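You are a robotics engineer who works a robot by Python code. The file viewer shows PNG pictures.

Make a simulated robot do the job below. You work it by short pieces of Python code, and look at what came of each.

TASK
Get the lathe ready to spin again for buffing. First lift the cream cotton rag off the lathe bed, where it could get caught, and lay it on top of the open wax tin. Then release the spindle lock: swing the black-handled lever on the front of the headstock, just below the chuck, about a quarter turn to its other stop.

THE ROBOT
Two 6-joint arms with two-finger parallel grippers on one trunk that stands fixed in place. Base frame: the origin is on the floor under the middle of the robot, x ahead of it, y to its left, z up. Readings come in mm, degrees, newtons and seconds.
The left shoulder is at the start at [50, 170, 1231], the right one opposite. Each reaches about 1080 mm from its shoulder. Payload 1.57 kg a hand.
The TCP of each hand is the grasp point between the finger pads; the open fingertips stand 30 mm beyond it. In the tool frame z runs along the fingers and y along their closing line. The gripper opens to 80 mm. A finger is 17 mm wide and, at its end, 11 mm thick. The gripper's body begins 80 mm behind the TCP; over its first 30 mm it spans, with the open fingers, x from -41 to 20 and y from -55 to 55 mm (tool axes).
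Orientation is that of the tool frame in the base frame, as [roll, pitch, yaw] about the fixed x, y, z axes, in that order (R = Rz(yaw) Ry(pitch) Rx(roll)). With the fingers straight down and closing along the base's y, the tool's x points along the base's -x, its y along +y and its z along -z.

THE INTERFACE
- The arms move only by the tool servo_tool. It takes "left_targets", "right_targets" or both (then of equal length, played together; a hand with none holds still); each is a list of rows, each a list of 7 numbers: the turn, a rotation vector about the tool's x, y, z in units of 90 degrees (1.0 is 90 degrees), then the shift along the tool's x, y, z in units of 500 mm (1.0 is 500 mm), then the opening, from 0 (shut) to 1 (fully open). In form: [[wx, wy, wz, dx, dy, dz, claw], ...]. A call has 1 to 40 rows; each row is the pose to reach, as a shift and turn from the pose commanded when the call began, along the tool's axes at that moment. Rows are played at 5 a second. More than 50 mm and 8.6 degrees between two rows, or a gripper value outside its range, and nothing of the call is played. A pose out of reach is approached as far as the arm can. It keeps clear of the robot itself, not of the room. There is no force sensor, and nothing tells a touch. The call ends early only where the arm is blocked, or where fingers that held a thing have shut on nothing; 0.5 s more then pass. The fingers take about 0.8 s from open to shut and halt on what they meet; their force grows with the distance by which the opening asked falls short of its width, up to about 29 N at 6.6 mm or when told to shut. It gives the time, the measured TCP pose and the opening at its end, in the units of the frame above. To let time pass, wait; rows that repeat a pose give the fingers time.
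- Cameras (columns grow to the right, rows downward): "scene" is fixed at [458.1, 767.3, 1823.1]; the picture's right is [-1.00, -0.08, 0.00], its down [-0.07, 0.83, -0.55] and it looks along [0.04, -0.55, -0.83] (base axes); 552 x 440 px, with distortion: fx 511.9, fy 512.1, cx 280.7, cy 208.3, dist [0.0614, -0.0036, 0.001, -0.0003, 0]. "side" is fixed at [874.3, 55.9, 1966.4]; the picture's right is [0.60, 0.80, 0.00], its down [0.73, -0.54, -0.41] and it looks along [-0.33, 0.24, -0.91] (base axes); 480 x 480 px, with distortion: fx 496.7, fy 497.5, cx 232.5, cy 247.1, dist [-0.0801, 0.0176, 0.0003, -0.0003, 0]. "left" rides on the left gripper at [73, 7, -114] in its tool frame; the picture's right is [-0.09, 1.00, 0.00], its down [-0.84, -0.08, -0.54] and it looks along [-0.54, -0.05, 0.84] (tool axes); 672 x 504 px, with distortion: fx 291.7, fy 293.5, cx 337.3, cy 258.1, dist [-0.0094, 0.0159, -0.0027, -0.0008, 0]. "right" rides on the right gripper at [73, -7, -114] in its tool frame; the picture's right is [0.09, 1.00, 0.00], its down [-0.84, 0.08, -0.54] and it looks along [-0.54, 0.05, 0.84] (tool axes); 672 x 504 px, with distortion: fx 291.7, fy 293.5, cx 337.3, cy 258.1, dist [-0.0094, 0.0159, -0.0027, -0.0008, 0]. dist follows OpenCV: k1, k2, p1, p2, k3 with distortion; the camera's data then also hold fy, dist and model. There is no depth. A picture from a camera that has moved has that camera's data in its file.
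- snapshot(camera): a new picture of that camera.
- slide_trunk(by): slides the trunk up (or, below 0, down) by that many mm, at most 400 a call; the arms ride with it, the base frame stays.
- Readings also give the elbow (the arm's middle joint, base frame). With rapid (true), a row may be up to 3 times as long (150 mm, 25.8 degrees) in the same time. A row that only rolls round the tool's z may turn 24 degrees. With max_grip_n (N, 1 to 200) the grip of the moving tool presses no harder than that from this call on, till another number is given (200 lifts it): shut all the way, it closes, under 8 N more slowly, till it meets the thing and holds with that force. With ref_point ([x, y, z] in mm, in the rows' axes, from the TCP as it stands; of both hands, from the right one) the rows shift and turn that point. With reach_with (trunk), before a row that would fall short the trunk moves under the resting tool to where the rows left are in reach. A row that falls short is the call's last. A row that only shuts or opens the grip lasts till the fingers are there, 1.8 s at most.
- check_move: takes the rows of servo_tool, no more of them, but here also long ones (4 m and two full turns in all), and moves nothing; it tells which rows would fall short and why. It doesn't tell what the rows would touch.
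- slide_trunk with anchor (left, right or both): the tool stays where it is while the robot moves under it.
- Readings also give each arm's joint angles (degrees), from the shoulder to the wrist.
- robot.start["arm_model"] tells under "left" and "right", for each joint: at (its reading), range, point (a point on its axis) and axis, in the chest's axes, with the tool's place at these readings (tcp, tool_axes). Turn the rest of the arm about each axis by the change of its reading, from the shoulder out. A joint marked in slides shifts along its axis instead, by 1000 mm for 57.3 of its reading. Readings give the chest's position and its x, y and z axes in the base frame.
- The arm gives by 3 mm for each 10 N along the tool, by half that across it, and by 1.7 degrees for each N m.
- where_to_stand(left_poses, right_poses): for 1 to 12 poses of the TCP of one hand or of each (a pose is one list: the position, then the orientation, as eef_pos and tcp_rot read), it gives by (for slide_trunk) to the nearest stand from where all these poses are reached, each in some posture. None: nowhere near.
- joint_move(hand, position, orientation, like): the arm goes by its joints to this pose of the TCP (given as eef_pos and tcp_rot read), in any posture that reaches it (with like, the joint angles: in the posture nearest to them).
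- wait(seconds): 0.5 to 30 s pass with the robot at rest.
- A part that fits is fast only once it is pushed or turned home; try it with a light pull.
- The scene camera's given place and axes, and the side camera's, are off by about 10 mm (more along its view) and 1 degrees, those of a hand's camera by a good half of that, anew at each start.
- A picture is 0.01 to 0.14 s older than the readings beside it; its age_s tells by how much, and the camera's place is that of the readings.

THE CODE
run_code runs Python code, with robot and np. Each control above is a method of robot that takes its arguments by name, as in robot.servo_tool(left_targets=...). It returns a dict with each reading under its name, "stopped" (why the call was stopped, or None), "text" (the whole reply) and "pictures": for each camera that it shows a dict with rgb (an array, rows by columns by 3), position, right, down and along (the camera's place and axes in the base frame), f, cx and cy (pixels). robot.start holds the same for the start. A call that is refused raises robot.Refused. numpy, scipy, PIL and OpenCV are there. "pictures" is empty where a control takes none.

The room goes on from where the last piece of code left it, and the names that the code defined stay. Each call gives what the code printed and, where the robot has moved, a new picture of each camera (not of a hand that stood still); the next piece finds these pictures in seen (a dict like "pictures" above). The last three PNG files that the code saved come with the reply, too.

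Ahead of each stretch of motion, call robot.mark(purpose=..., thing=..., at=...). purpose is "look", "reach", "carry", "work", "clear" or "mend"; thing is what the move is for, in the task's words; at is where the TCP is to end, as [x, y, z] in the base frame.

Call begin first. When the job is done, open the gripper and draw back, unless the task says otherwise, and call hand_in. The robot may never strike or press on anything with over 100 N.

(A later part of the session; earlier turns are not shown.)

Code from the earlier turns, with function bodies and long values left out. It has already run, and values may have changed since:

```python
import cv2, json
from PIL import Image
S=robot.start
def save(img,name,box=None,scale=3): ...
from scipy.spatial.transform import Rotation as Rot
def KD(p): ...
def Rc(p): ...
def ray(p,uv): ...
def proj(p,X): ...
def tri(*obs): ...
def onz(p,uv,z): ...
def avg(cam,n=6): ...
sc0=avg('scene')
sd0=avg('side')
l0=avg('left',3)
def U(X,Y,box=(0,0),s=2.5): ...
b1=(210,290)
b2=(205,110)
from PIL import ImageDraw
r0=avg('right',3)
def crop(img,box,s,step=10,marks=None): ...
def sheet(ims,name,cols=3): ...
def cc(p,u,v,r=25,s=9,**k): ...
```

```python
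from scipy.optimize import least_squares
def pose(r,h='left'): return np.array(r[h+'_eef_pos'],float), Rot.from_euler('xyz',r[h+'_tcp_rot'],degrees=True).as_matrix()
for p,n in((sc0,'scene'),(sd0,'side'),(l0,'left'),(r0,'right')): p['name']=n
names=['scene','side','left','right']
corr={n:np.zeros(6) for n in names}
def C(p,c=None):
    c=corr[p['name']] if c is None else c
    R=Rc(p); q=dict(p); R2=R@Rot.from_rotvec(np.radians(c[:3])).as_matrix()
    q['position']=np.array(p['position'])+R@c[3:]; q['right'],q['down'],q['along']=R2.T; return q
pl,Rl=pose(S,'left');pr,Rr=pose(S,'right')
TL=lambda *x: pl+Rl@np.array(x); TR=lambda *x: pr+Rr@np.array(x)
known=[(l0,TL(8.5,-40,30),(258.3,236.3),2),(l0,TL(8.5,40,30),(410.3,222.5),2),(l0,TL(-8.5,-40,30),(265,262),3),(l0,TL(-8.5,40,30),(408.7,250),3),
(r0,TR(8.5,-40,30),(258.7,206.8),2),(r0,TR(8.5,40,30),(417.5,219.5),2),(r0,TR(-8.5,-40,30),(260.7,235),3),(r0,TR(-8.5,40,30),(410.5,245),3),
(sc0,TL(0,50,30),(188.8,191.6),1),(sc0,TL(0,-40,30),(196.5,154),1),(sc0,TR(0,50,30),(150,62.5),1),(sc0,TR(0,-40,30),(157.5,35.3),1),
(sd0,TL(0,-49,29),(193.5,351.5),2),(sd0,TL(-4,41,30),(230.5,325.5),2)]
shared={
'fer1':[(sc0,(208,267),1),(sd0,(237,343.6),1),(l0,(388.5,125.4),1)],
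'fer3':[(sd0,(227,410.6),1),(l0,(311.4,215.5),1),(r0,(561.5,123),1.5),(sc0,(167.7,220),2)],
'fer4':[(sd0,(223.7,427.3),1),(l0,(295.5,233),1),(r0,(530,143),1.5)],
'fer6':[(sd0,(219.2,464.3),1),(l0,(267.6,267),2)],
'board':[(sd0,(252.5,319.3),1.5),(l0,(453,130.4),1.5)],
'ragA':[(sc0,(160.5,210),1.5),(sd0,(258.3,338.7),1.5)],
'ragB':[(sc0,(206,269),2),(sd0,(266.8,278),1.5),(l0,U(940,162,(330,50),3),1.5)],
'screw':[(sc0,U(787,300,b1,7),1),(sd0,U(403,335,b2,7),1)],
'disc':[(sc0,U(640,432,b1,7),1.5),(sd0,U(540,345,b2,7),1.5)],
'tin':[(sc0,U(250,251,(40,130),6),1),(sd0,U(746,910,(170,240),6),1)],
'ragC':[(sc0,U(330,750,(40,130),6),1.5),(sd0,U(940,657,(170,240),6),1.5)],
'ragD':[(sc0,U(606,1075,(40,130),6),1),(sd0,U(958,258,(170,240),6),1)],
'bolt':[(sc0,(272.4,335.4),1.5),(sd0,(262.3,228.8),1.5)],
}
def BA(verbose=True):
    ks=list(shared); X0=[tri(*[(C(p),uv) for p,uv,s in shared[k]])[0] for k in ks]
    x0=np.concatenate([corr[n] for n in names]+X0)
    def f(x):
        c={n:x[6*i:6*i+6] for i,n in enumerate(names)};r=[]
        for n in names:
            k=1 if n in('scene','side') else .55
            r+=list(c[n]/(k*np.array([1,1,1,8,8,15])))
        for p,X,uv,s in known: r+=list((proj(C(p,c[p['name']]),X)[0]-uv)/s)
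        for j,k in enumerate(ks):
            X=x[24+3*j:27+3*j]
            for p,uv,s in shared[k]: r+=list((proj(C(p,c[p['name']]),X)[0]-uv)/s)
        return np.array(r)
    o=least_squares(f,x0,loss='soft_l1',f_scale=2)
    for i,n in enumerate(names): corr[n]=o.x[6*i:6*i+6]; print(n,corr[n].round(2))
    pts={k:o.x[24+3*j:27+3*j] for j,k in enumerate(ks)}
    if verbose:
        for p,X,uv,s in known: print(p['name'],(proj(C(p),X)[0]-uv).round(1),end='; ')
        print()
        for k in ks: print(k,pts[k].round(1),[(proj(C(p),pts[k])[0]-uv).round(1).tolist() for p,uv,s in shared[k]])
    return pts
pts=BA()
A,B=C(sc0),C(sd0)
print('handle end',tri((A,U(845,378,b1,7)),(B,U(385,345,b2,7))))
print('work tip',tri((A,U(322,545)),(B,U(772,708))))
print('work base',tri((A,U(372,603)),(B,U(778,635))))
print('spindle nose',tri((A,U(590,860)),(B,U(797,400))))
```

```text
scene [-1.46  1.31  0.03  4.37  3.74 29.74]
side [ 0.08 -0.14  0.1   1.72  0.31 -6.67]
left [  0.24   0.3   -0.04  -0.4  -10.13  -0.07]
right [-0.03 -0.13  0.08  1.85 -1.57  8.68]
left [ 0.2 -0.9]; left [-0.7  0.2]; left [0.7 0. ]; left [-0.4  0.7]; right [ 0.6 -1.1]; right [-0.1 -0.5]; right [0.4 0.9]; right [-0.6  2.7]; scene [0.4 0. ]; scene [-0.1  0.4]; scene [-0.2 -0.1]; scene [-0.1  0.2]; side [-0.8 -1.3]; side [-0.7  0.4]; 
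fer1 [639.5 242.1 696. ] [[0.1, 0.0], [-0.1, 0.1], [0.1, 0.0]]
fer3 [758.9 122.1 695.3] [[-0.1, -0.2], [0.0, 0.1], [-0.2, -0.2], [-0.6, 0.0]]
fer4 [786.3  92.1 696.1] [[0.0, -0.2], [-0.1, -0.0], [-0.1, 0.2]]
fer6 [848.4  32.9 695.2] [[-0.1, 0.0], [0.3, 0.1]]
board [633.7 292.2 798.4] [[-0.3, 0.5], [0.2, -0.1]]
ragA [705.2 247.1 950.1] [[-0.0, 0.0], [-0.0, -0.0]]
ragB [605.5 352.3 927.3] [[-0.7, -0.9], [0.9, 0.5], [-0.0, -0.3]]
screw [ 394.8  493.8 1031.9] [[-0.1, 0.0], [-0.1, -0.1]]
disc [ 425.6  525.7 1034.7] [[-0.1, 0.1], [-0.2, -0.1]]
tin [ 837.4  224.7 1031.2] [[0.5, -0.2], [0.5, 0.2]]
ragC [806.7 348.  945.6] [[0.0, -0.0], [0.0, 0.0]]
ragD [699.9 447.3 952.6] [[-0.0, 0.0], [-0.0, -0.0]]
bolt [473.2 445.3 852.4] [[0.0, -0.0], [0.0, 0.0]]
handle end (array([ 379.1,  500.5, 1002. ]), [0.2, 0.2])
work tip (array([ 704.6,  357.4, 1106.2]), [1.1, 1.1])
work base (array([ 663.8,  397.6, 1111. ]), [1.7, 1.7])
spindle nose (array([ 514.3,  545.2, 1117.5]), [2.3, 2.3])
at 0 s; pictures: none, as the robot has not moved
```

```python
ea=np.array([1,-1,0])/2**.5; en=np.array([1,1,0])/2**.5; ez=np.array([0,0,1.])
LF=np.stack([ea,en,ez],1)
W=lambda a,n,z: LF@np.array([a,n,z],float)
Lc=lambda X: (np.array(X)@LF).round(1)
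def ortho(p,z,ar=(120,520),nr=(630,870),s=2.5):
    aa,nn=np.meshgrid(np.arange(ar[0],ar[1],1/s),np.arange(nr[1],nr[0],-1/s))
    X=np.stack([aa,nn,np.full_like(aa,z)],-1).reshape(-1,3)@LF.T
    uv=proj(p,X).reshape(*aa.shape,2).astype(np.float32)
    im=Image.fromarray(cv2.remap(p['rgb'],uv[...,0],uv[...,1],cv2.INTER_CUBIC)); d=ImageDraw.Draw(im)
    for a in range(ar[0]//20*20+20,ar[1],20):
        d.text(((a-ar[0])*s-8,0),str(a),fill=(0,255,0))
        for n in range(nr[0]//20*20+20,nr[1],20):
            x,y=(a-ar[0])*s,(nr[1]-n)*s; d.ellipse([x-1,y-1,x+1,y+1],fill=(0,200,0))
    for n in range(nr[0]//20*20+20,nr[1],20): d.text((0,(nr[1]-n)*s-5),str(n),fill=(0,255,0))
    return im
sheet([ortho(A,958),ortho(B,958),ortho(C(l0),958)],'a.png',1)
def rows_to(cur,poses):
    p0,R0=cur; out=[]
    for p,R,g in poses:
        out.append(list(Rot.from_matrix(R0.T@R).as_rotvec()/(np.pi/2))+list(R0.T@(np.array(p)-p0)/500)+[g])
    return [[float(x) for x in r] for r in out]
for dz in(20,60,150,-100):
    print(dz,robot.check_move(left_targets=rows_to((pl,Rl),[(pl+[0,0,dz],Rl,1)]))['text'])
print('both',robot.check_move(left_targets=rows_to((pl,Rl),[(pl+[0,0,150],Rl,1)]),right_targets=rows_to((pr,Rr),[(pr+[0,0,150],Rr,1)]))['text'])
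```

```text
20 left hand would fall short: row 1 (row 1: the arm can't take that pose from this posture; short by 20.0 mm and 0.0 degrees; no clear posture reaches the last pose from here; with reach_with the robot looks for a place from which the rows are in reach)
60 left hand would fall short: row 1 (row 1: the arm can't take that pose from this posture; short by 60.0 mm and 0.0 degrees; no clear posture reaches the last pose from here; with reach_with the robot looks for a place from which the rows are in reach)
150 left hand would fall short: row 1 (row 1: the arm can't take that pose from this posture; short by 150.0 mm and 0.0 degrees; the last pose is in reach with the trunk moved by 150.0 mm; with reach_with the robot looks for a place from which the rows are in reach)
-100 left hand would fall short: row 1 (row 1: the arm can't take that pose from this posture; short by 100.0 mm and 0.0 degrees; the last pose is in reach with the trunk moved by -100.0 mm; with reach_with the robot looks for a place from which the rows are in reach)
both left hand would fall short: row 1 (row 1: the arm can't take that pose from this posture; short by 150.0 mm and 0.0 degrees; the last pose is in reach with the trunk moved by 150.0 mm; with reach_with the robot looks for a place from which the rows are in reach)
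right hand would fall short: row 1 (row 1: the arm can't take that pose from this posture; short by 150.0 mm and 0.0 degrees; the last pose is in reach with the trunk moved by 150.0 mm; with reach_with the robot looks for a place from which the rows are in reach)
at 0 s; pictures: scene, side, a.png
```

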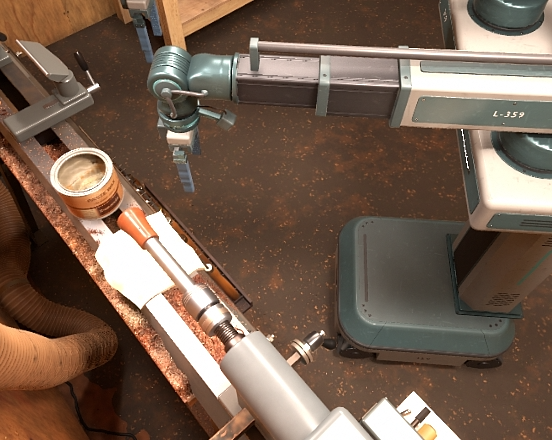

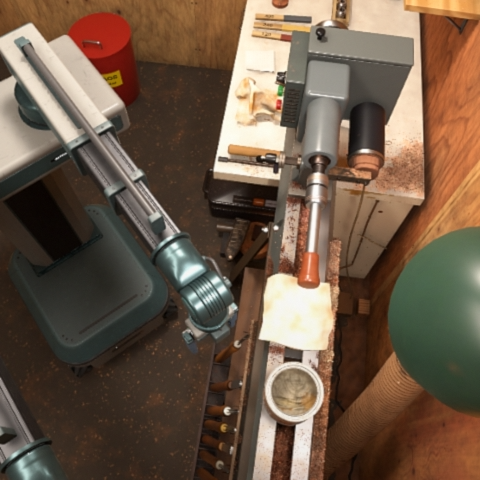

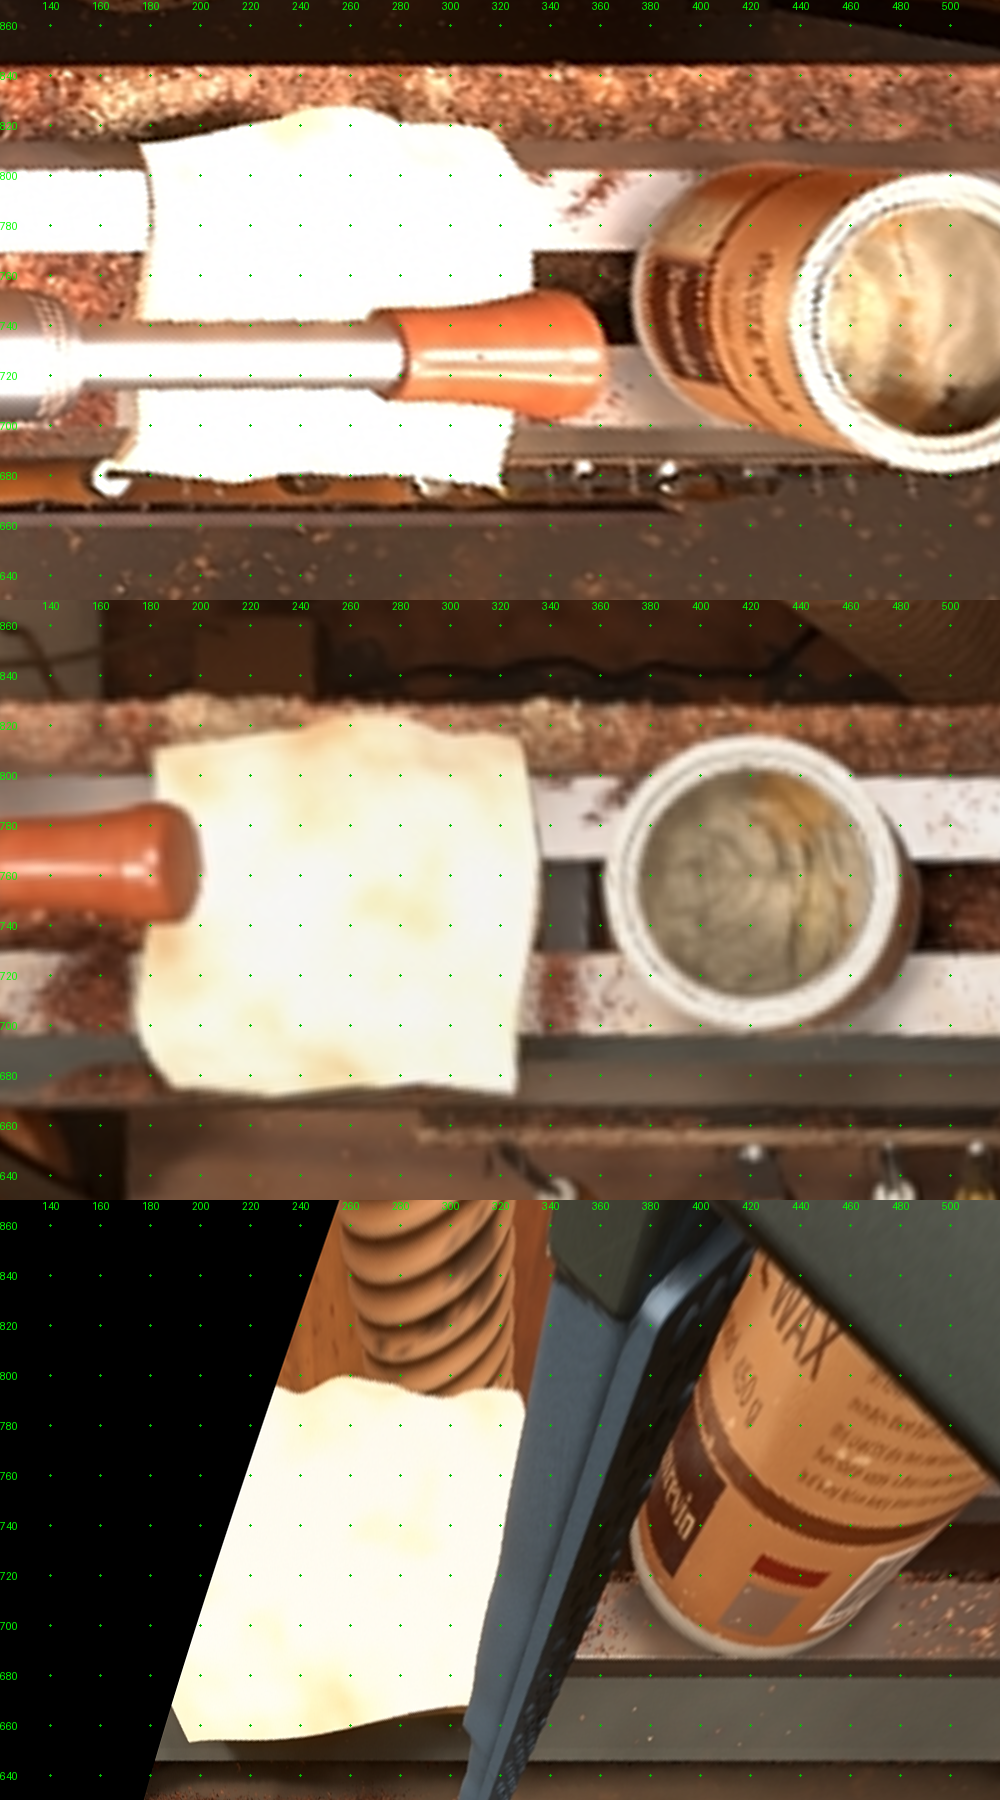

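```python
from scipy.spatial.transform import Slerp
LT=220.0
def Rzx(z,x):
    z=np.array(z,float);z/=np.linalg.norm(z);x=np.array(x,float);x-=z*(x@z);x/=np.linalg.norm(x);return np.stack([x,np.cross(z,x),z],1)
def Rtilt(t):
    t=np.radians(t);return Rzx(np.sin(t)*en-np.cos(t)*ez,-np.cos(t)*en-np.sin(t)*ez)
cmd={'p':pl.copy(),'R':Rl.copy(),'g':1.0}
def zw(): return cmd['p'][2]-LT*cmd['R'][2,2]
def onman(p,R): return np.array([p[0],p[1],zw()+LT*R[2,2]])
def ease(N): 
    t=np.arange(1,N+1)/N; return t*t*(3-2*t)
def line(p1,R1,g1,N):
    sl=Slerp([0,1],Rot.from_matrix([cmd['R'],R1]));out=[]
    for s in ease(N):
        R=sl(min(s,1)).as_matrix();out.append((onman(cmd['p']*(1-s)+np.array(p1)*s,R),R,cmd['g']*(1-s)+g1*s))
    return out
def chk(ps): 
    t=robot.check_move(left_targets=rows_to((cmd['p'],cmd['R']),ps))['text'];print(t);return t
def rep(r):
    global last
    last=r;p,R=pose(r)
    print('t',r['time_s'],'stopped',r['stopped'],'TCP(a,n,z)',Lc(p),'err',Lc(p-cmd['p']),'rot err',np.degrees(Rot.from_matrix(cmd['R'].T@R).as_rotvec()).round(2),'open',r['left_opening'],'q',r['left_joint angles'],'chest',r['chest position'])
def go(ps,**k):
    r=robot.servo_tool(left_targets=rows_to((cmd['p'],cmd['R']),ps),**k)
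    cmd['p'],cmd['R'],cmd['g']=ps[-1][0].copy(),ps[-1][1].copy(),ps[-1][2];rep(r)
    if r['stopped']: print(r['text'])
    return r
def trunk(by):
    r=robot.slide_trunk(by=float(by));cmd['p']=cmd['p']+[0,0,by];rep(r);return r
ps=line(W(258,711,0),Rtilt(30),0.9,12)
print(Lc(ps[-1][0]));chk(ps)
```

```text
[ 258.   711.  1039.5]
every row is in reach
at 0 s; pictures: scene, side
```

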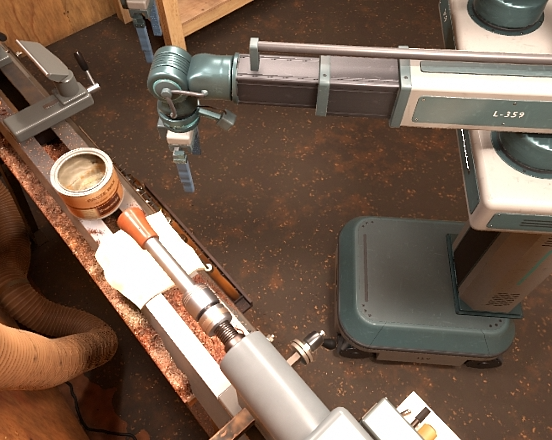

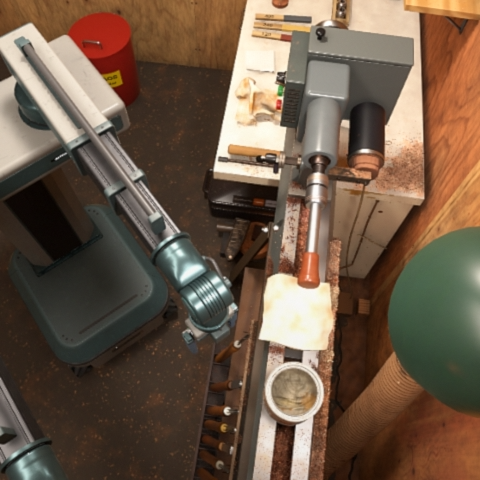

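```python
robot.mark(purpose='reach',thing='cream cotton rag',at=[float(x) for x in W(258,711,978)])
r=go(ps)
def snap(n,k=4):
    p=avg(n,k);p['name']=n;return p
l1,sc1,sd1=snap('left'),snap('scene'),snap('side'); pose1=pose(r)
save(l1['rgb'],'a.png',scale=2)
sheet([ortho(C(l1),947),ortho(C(l0),947),ortho(C(sd0),947)],'b.png',1)
```

```text
t 3.5 stopped None TCP(a,n,z) [ 257.9  712.  1039.5] err [-0.1  1.   0. ] rot err [0.25 0.   0.09] open 71.9 q [7.4, 0.0, 4.3, 4.9, -19.3, -66.5, 41.6] chest [2.7, -0.7, 1229.9]
at 4 s; pictures: scene, left, side, a.png, b.png
```

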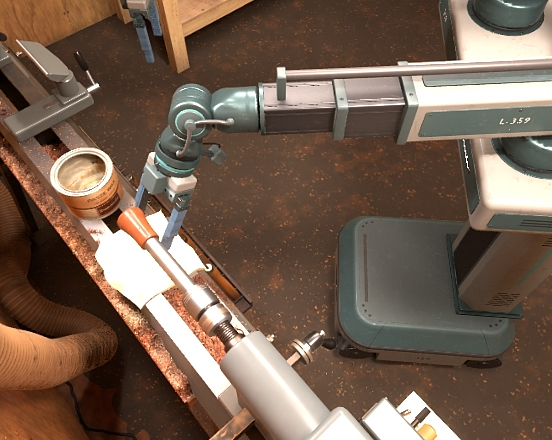

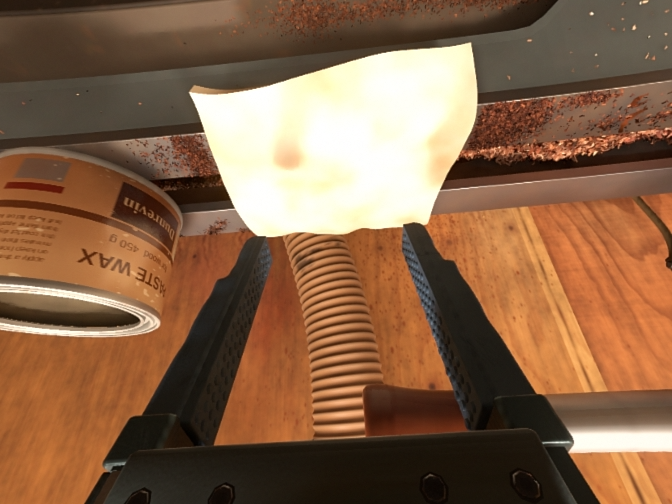

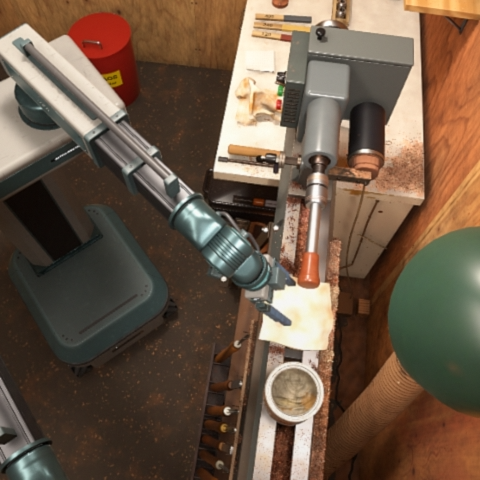

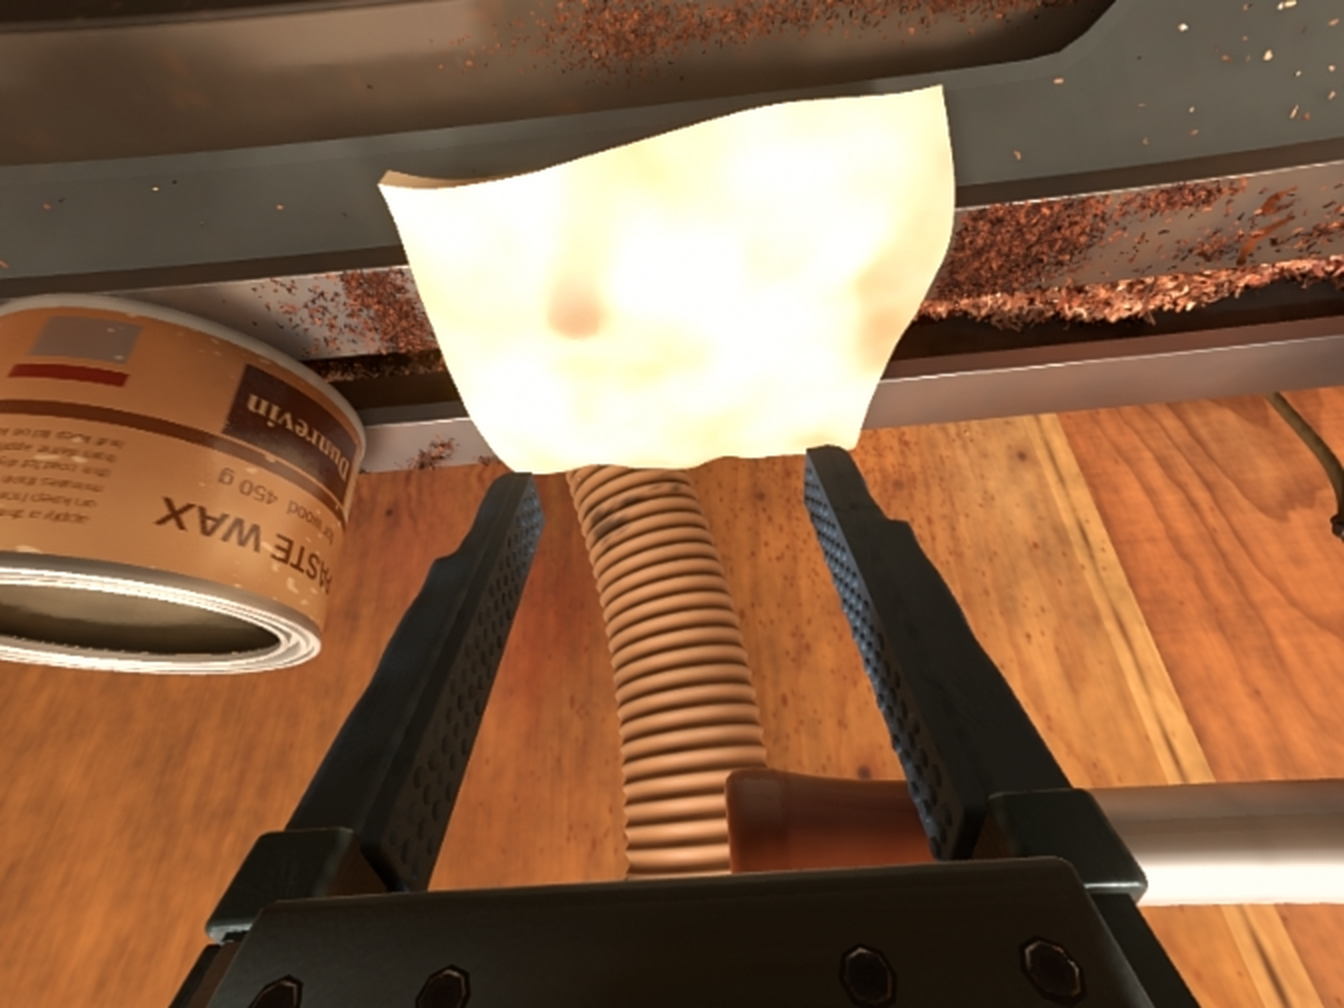

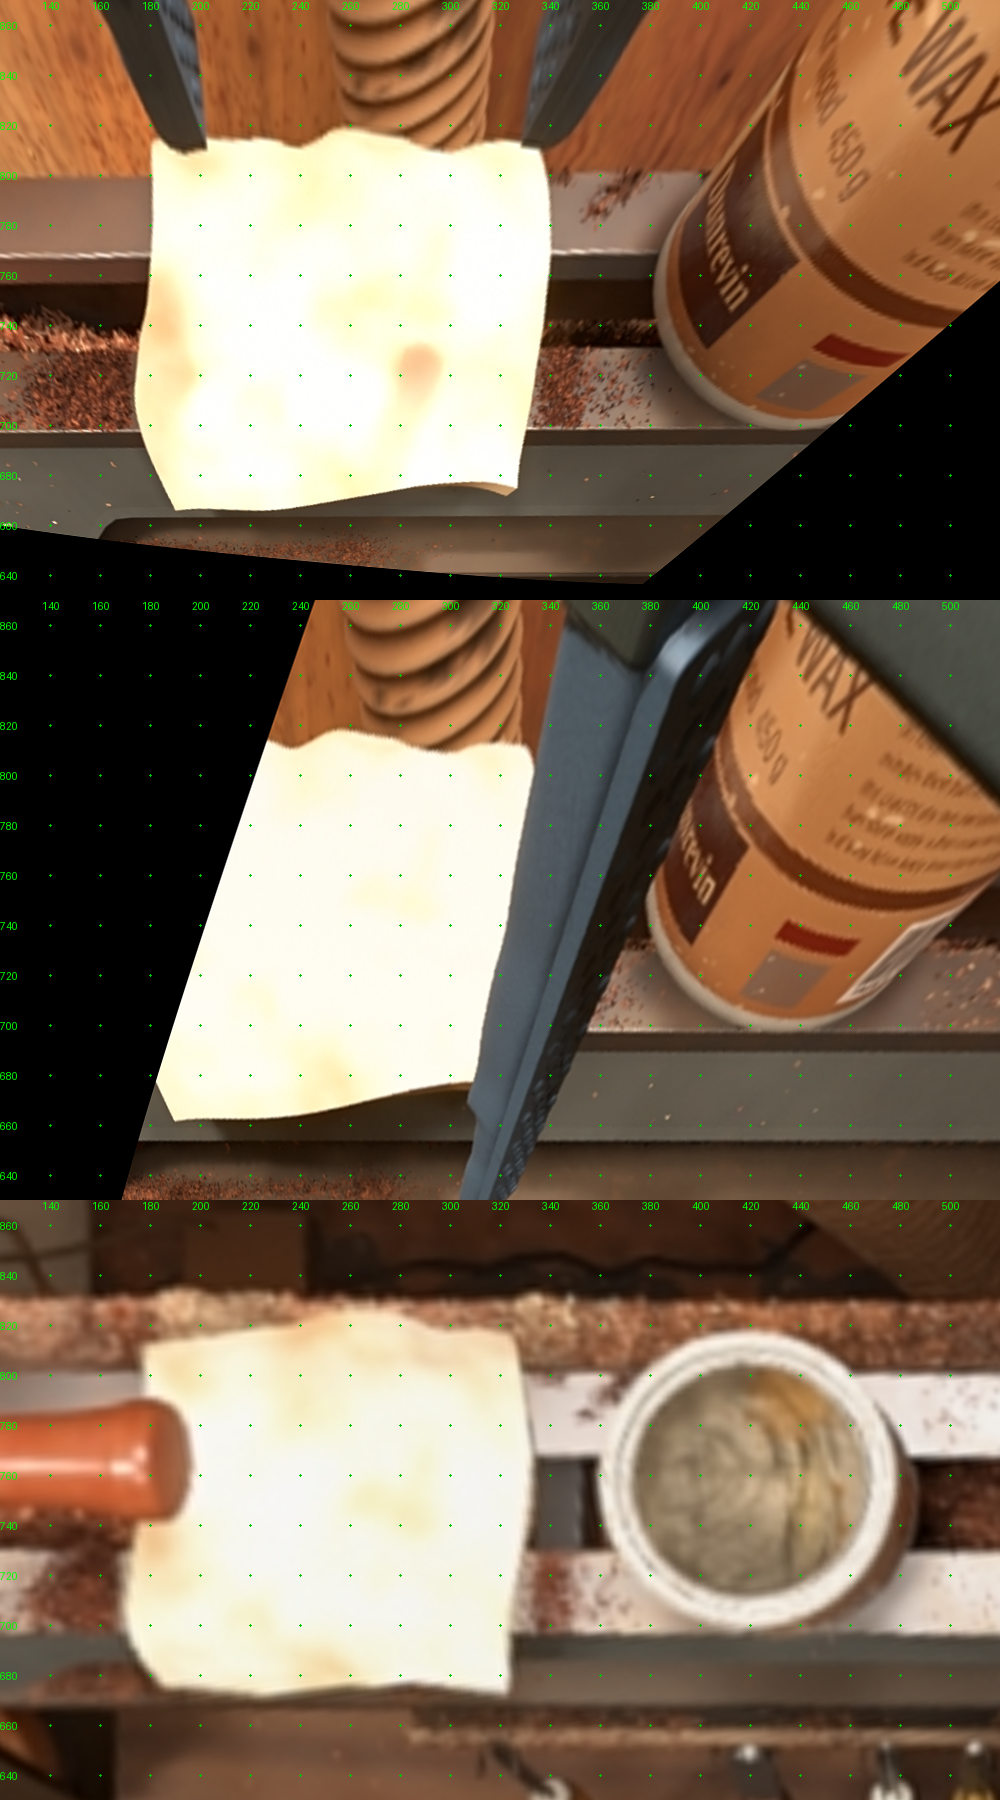

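```python
r=trunk(-61.5)
l2=snap('left',2);save(l2['rgb'],'a.png',(170,120,520,380),3.5)
```

```text
t 4.9 stopped the arm was blocked; the commanded pose is now the measured one TCP(a,n,z) [258.  711.9 982.9] err [-0.   0.9  4.9] rot err [ 0.05 -0.5   0.09] open 71.9 q [7.4, 0.0, 4.3, 4.9, -19.7, -66.2, 41.7] chest [0.9, -1.0, 1172.6]
at 5 s; pictures: scene, right, left, side, a.png
```

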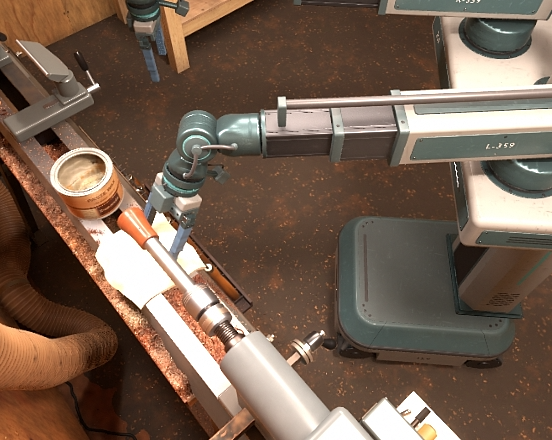

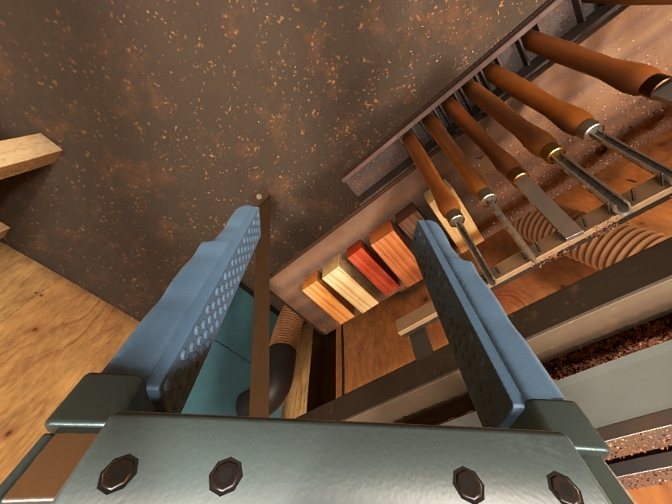

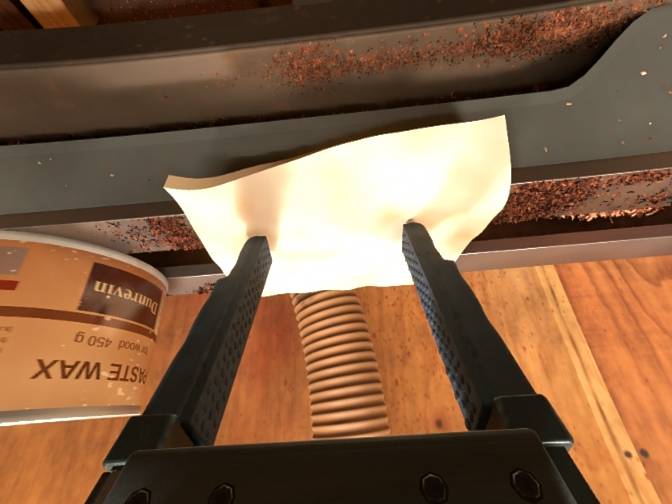

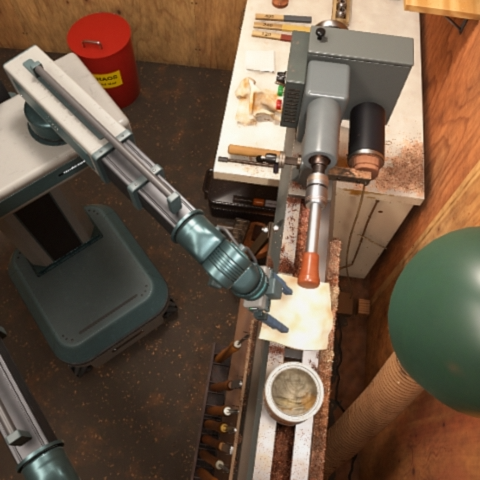

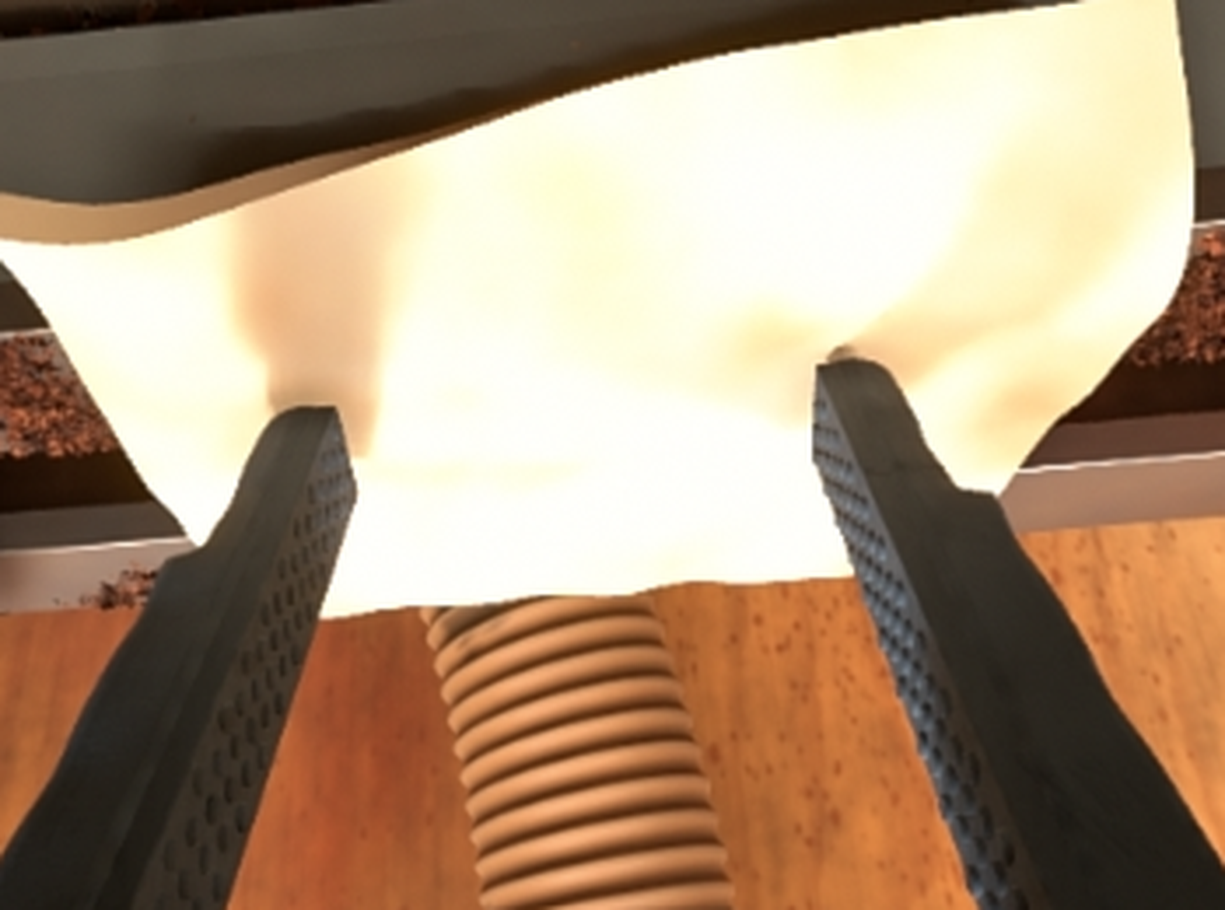

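```python
print(r['text'])
def sync(r): cmd['p'],cmd['R']=pose(r)
sync(r)
ps=[(cmd['p'],cmd['R'],g) for g in (0.75,0.6,0.45,0.3,0.15,0,0,0)]
r=go(ps)
l3=snap('left',2);save(l3['rgb'],'a.png',(140,80,540,380),3)
sd3=snap('side');sc3=snap('scene')
sheet([crop(sd3['rgb'],(230,250,350,380),5,step=1000),crop(sc3['rgb'],(85,190,225,320),5,step=1000)],'b.png',2)
```

```text
time_s: 4.9
left_eef_pos: [685.8, 321.0, 982.9]
left_tcp_rot: [180.0, 30.5, -135.1]
left_opening: 71.9
left_joint angles: [7.4, 0.0, 4.3, 4.9, -19.7, -66.2, 41.7]
left_elbow: [505.3, 228.4, 1171.6]
right_eef_pos: [793.9, -170.3, 951.2]
right_tcp_rot: [-180.0, -0.1, -180.0]
right_opening: 79.8
right_joint angles: [0.0, 0.0, 8.4, 11.2, 0.0, -90.1, 0.0]
right_elbow: [693.5, -168.8, 1172.1]
trunk travel left (down, up): [-678.0, 292.0]
chest position: [0.9, -1.0, 1172.6]
chest axes: [[1.0, 0.0, -0.0007], [0.0, 1.0, 0.0003], [0.0007, -0.0003, 1.0]]
stopped: the arm was blocked; the commanded pose is now the measured one
t 14.1 stopped None TCP(a,n,z) [258.  712.6 983. ] err [0.1 0.6 0.1] rot err [ 0.4  -0.2   0.17] open 6.5 q [7.5, 0.0, 4.3, 4.9, -19.4, -65.9, 41.4] chest [1.0, -0.8, 1172.6]
at 14 s; pictures: scene, left, side, a.png, b.png
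```

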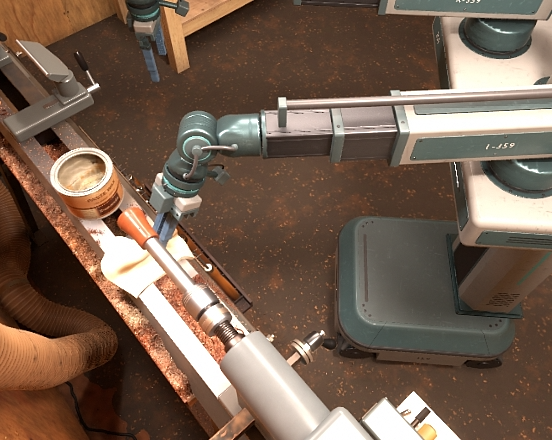

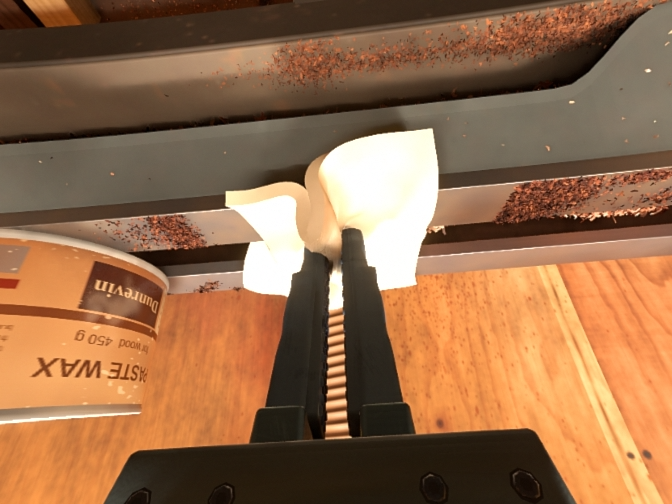

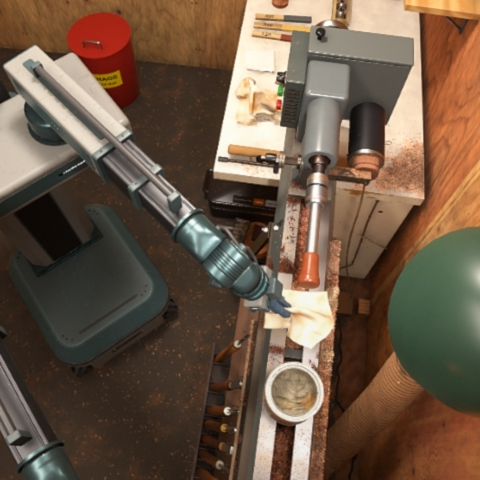

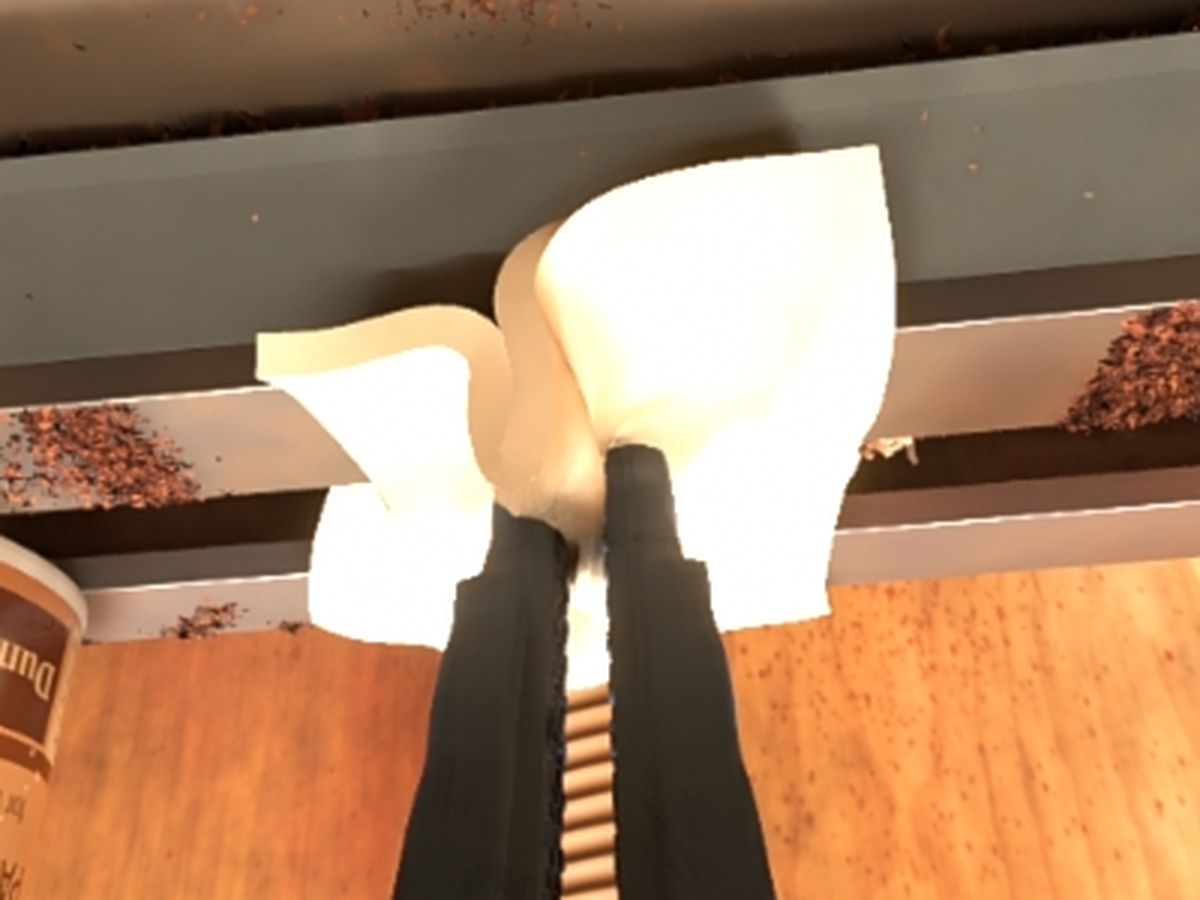

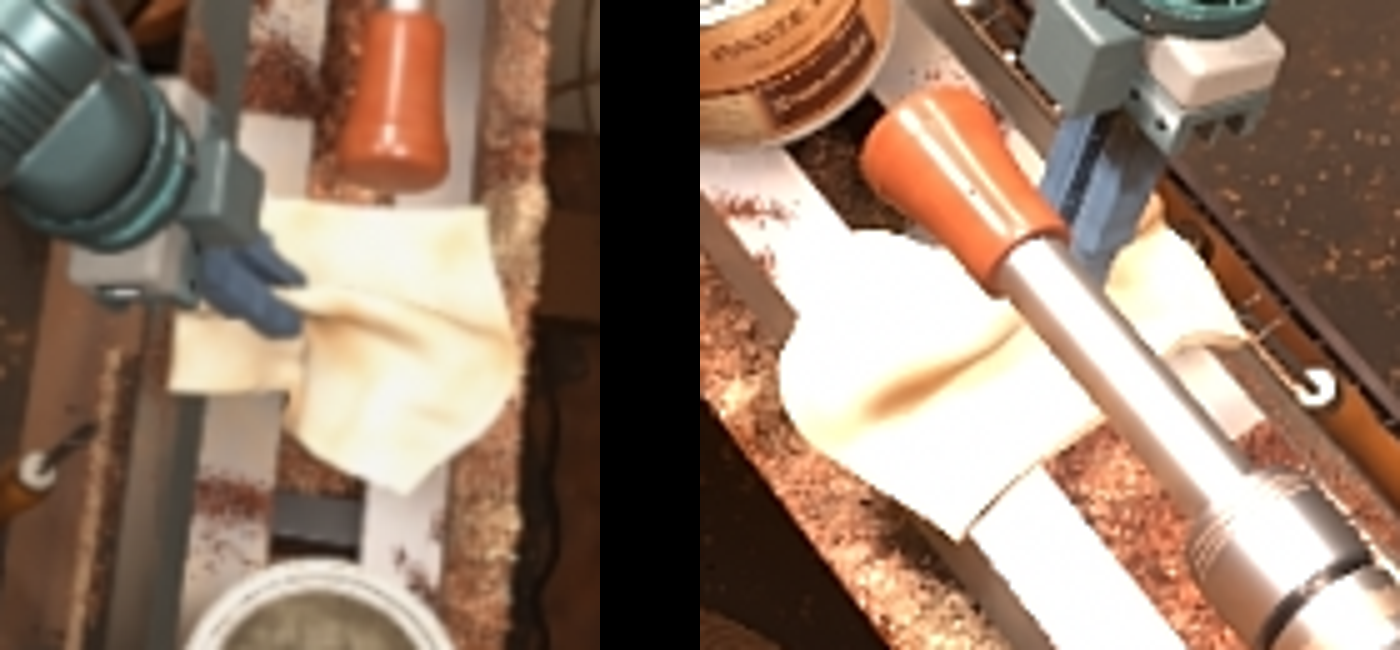

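```python
robot.mark(purpose='carry',thing='cream cotton rag',at=[float(x) for x in W(433,715,1072)])
r=trunk(92)
if r['stopped']: sync(r)
l4=snap('left',2);sd4=snap('side');sc4=snap('scene')
save(l4['rgb'],'a.png',(140,30,540,380),3)
sheet([crop(sd4['rgb'],(230,250,350,380),5),crop(sc4['rgb'],(75,170,215,300),5)],'b.png',2)
```

```text
t 15.8 stopped None TCP(a,n,z) [ 258.7  713.6 1072. ] err [ 0.7  1.7 -2.9] rot err [ 0.05 -0.1   0.09] open 6.1 q [7.4, 0.0, 4.3, 4.9, -19.7, -66.1, 41.6] chest [2.5, 1.1, 1263.5]
at 19 s; pictures: scene, right, left, side, a.png, b.png
```

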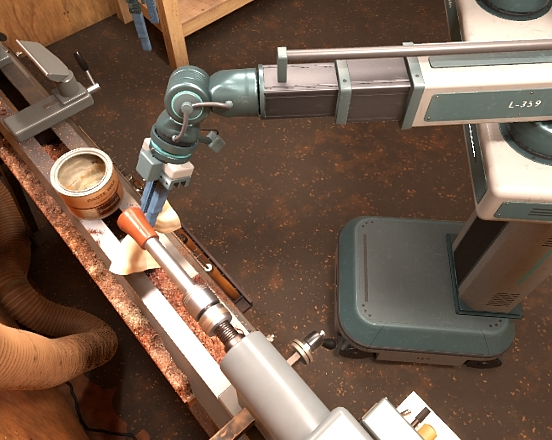

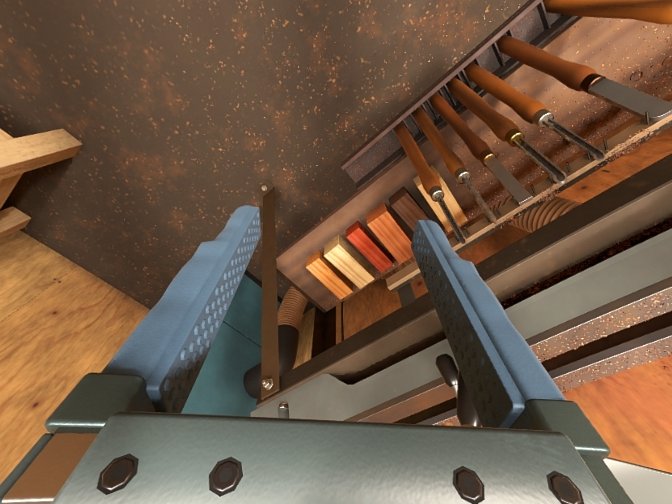

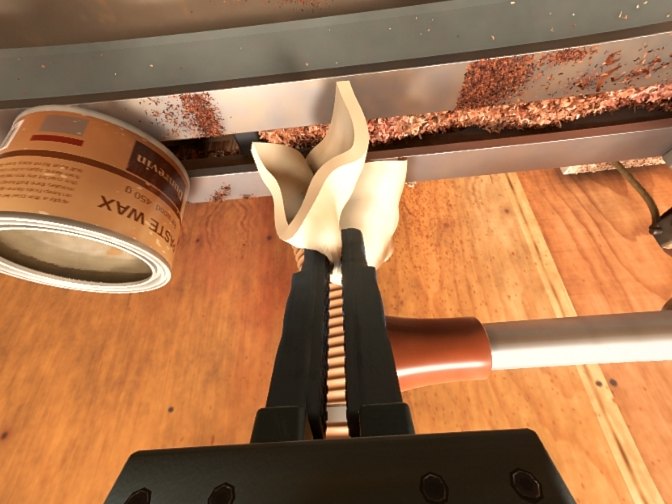

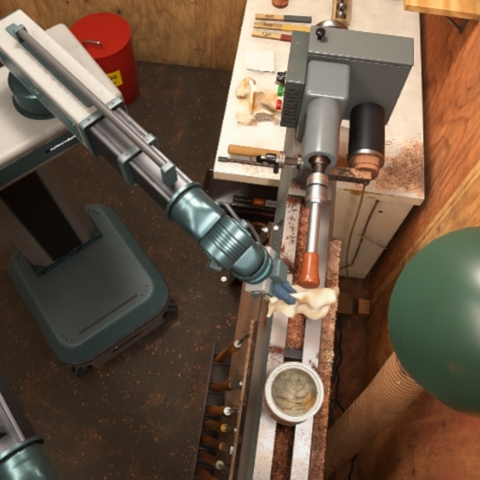

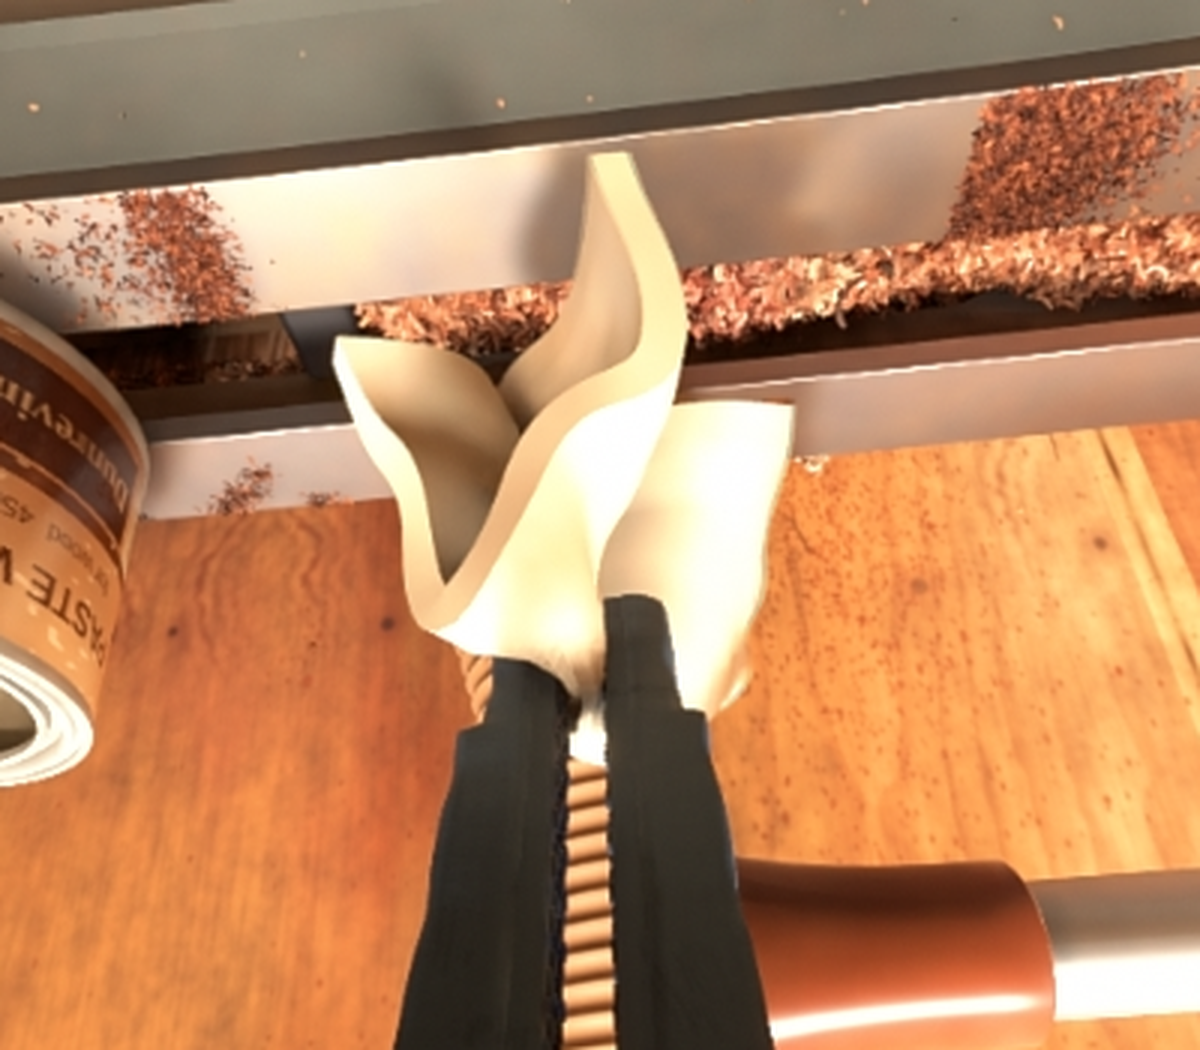

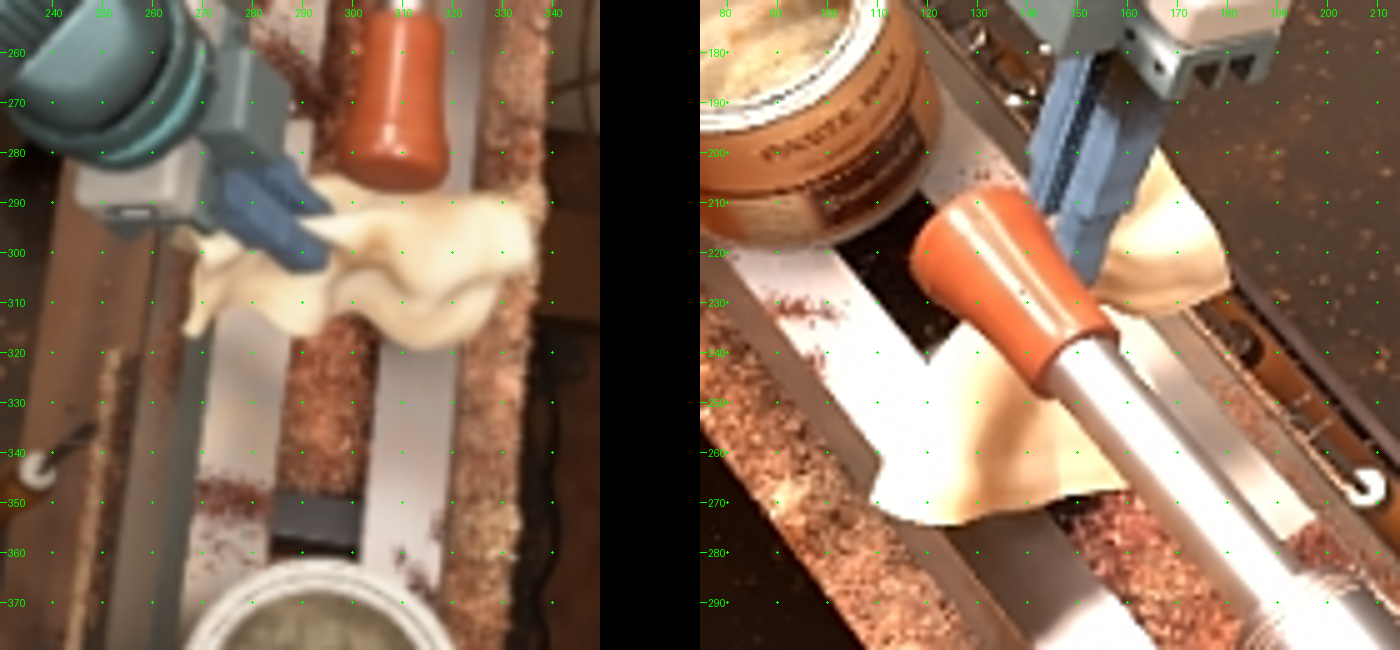

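```python
def T(*obs):
    X,e=tri(*[(C(p),uv) for p,uv in obs]);return Lc(X),e
bx=(140,30)
print('B',T((l4,U(612,153,bx,3)),(sc4,(180.5,227))))
print('A',T((l4,U(338,340,bx,3)),(sd4,(267.5,316.5))))
print('D',T((l4,U(793,405,bx,3)),(sc4,(160,267))))
print('far',T((sd4,(336,297)),(sc4,(109,270))))
print('tin',Lc(pts['tin']))
for uv in [(172,272),(140,292),(60,222),(0,216),(0,272),(130,238)]:
    print([Lc(onz(C(l4),uv,z)) for z in (1031,)], np.linalg.norm(onz(C(l4),uv,1031)[:2]-pts['tin'][:2]).round(1))
sync(r);cmd['R']=Rtilt(30.2)
from scipy.interpolate import PchipInterpolator
def tippath(keys,N):
    # keys: (a, n of fingertip, tilt, grip)
    k=np.array(keys,float);d=np.r_[0,np.cumsum(np.linalg.norm(np.diff(k[:,:3],axis=0)*[1,1,3.5],axis=1))];f=PchipInterpolator(d/d[-1],k);out=[]
    for s in ease(N):
        a,n,t,g=f(s);R=Rtilt(t);out.append((onman(W(a,n,0)-30*R[:,2],R),R,float(np.clip(g,0,1))))
    return out
tip=Lc(cmd['p']+30*cmd['R'][:,2]);print(tip,zw())
ps=tippath([(tip[0],tip[1],30.2,0),(300,726,35,0),(345,722,55,0),(400,722,59,0)],16)
for p,R,g in ps: print(Lc(p+30*R[:,2]))
chk(ps)
```

```text
B (array([247.9, 674.9, 987. ]), [0.9, 0.9])
A (array([ 293.3,  684.3, 1013.4]), [0.9, 0.9])
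D (array([209.7, 745.6, 976.9]), [0.1, 0.1])
far (array([ 235.5,  816.8, 1023. ]), [0.2, 0.2])
tin [ 433.2  751.  1031.2]
[array([ 385.2,  776.3, 1031. ])] 54.3
[array([ 433.1,  809.4, 1031. ])] 58.4
[array([ 404.8,  707.7, 1031. ])] 51.8
[array([ 427.2,  699.5, 1031. ])] 51.8
[array([ 493.8,  756.8, 1031. ])] 60.8
[array([ 381.4,  727.8, 1031. ])] 56.8
[ 258.7  728.7 1046.1] 1262.140456429815
[ 260.9  728.6 1046.4]
[ 267.   728.2 1047.3]
[ 276.2  727.6 1049.2]
[ 287.4  726.9 1052.2]
[ 298.7  726.1 1056.7]
[ 308.7  725.2 1064.2]
[ 317.2  724.1 1076.6]
[ 325.2  723.1 1092.2]
[ 333.7  722.3 1107.5]
[ 343.8  722.  1118.1]
[ 355.9  722.  1123.9]
[ 368.9  722.  1128.5]
[ 381.1  722.  1131.5]
[ 391.   722.  1132.9]
[ 397.6  722.  1133.3]
[ 400.   722.  1133.4]
every row is in reach
at 19 s; pictures: scene, side
```

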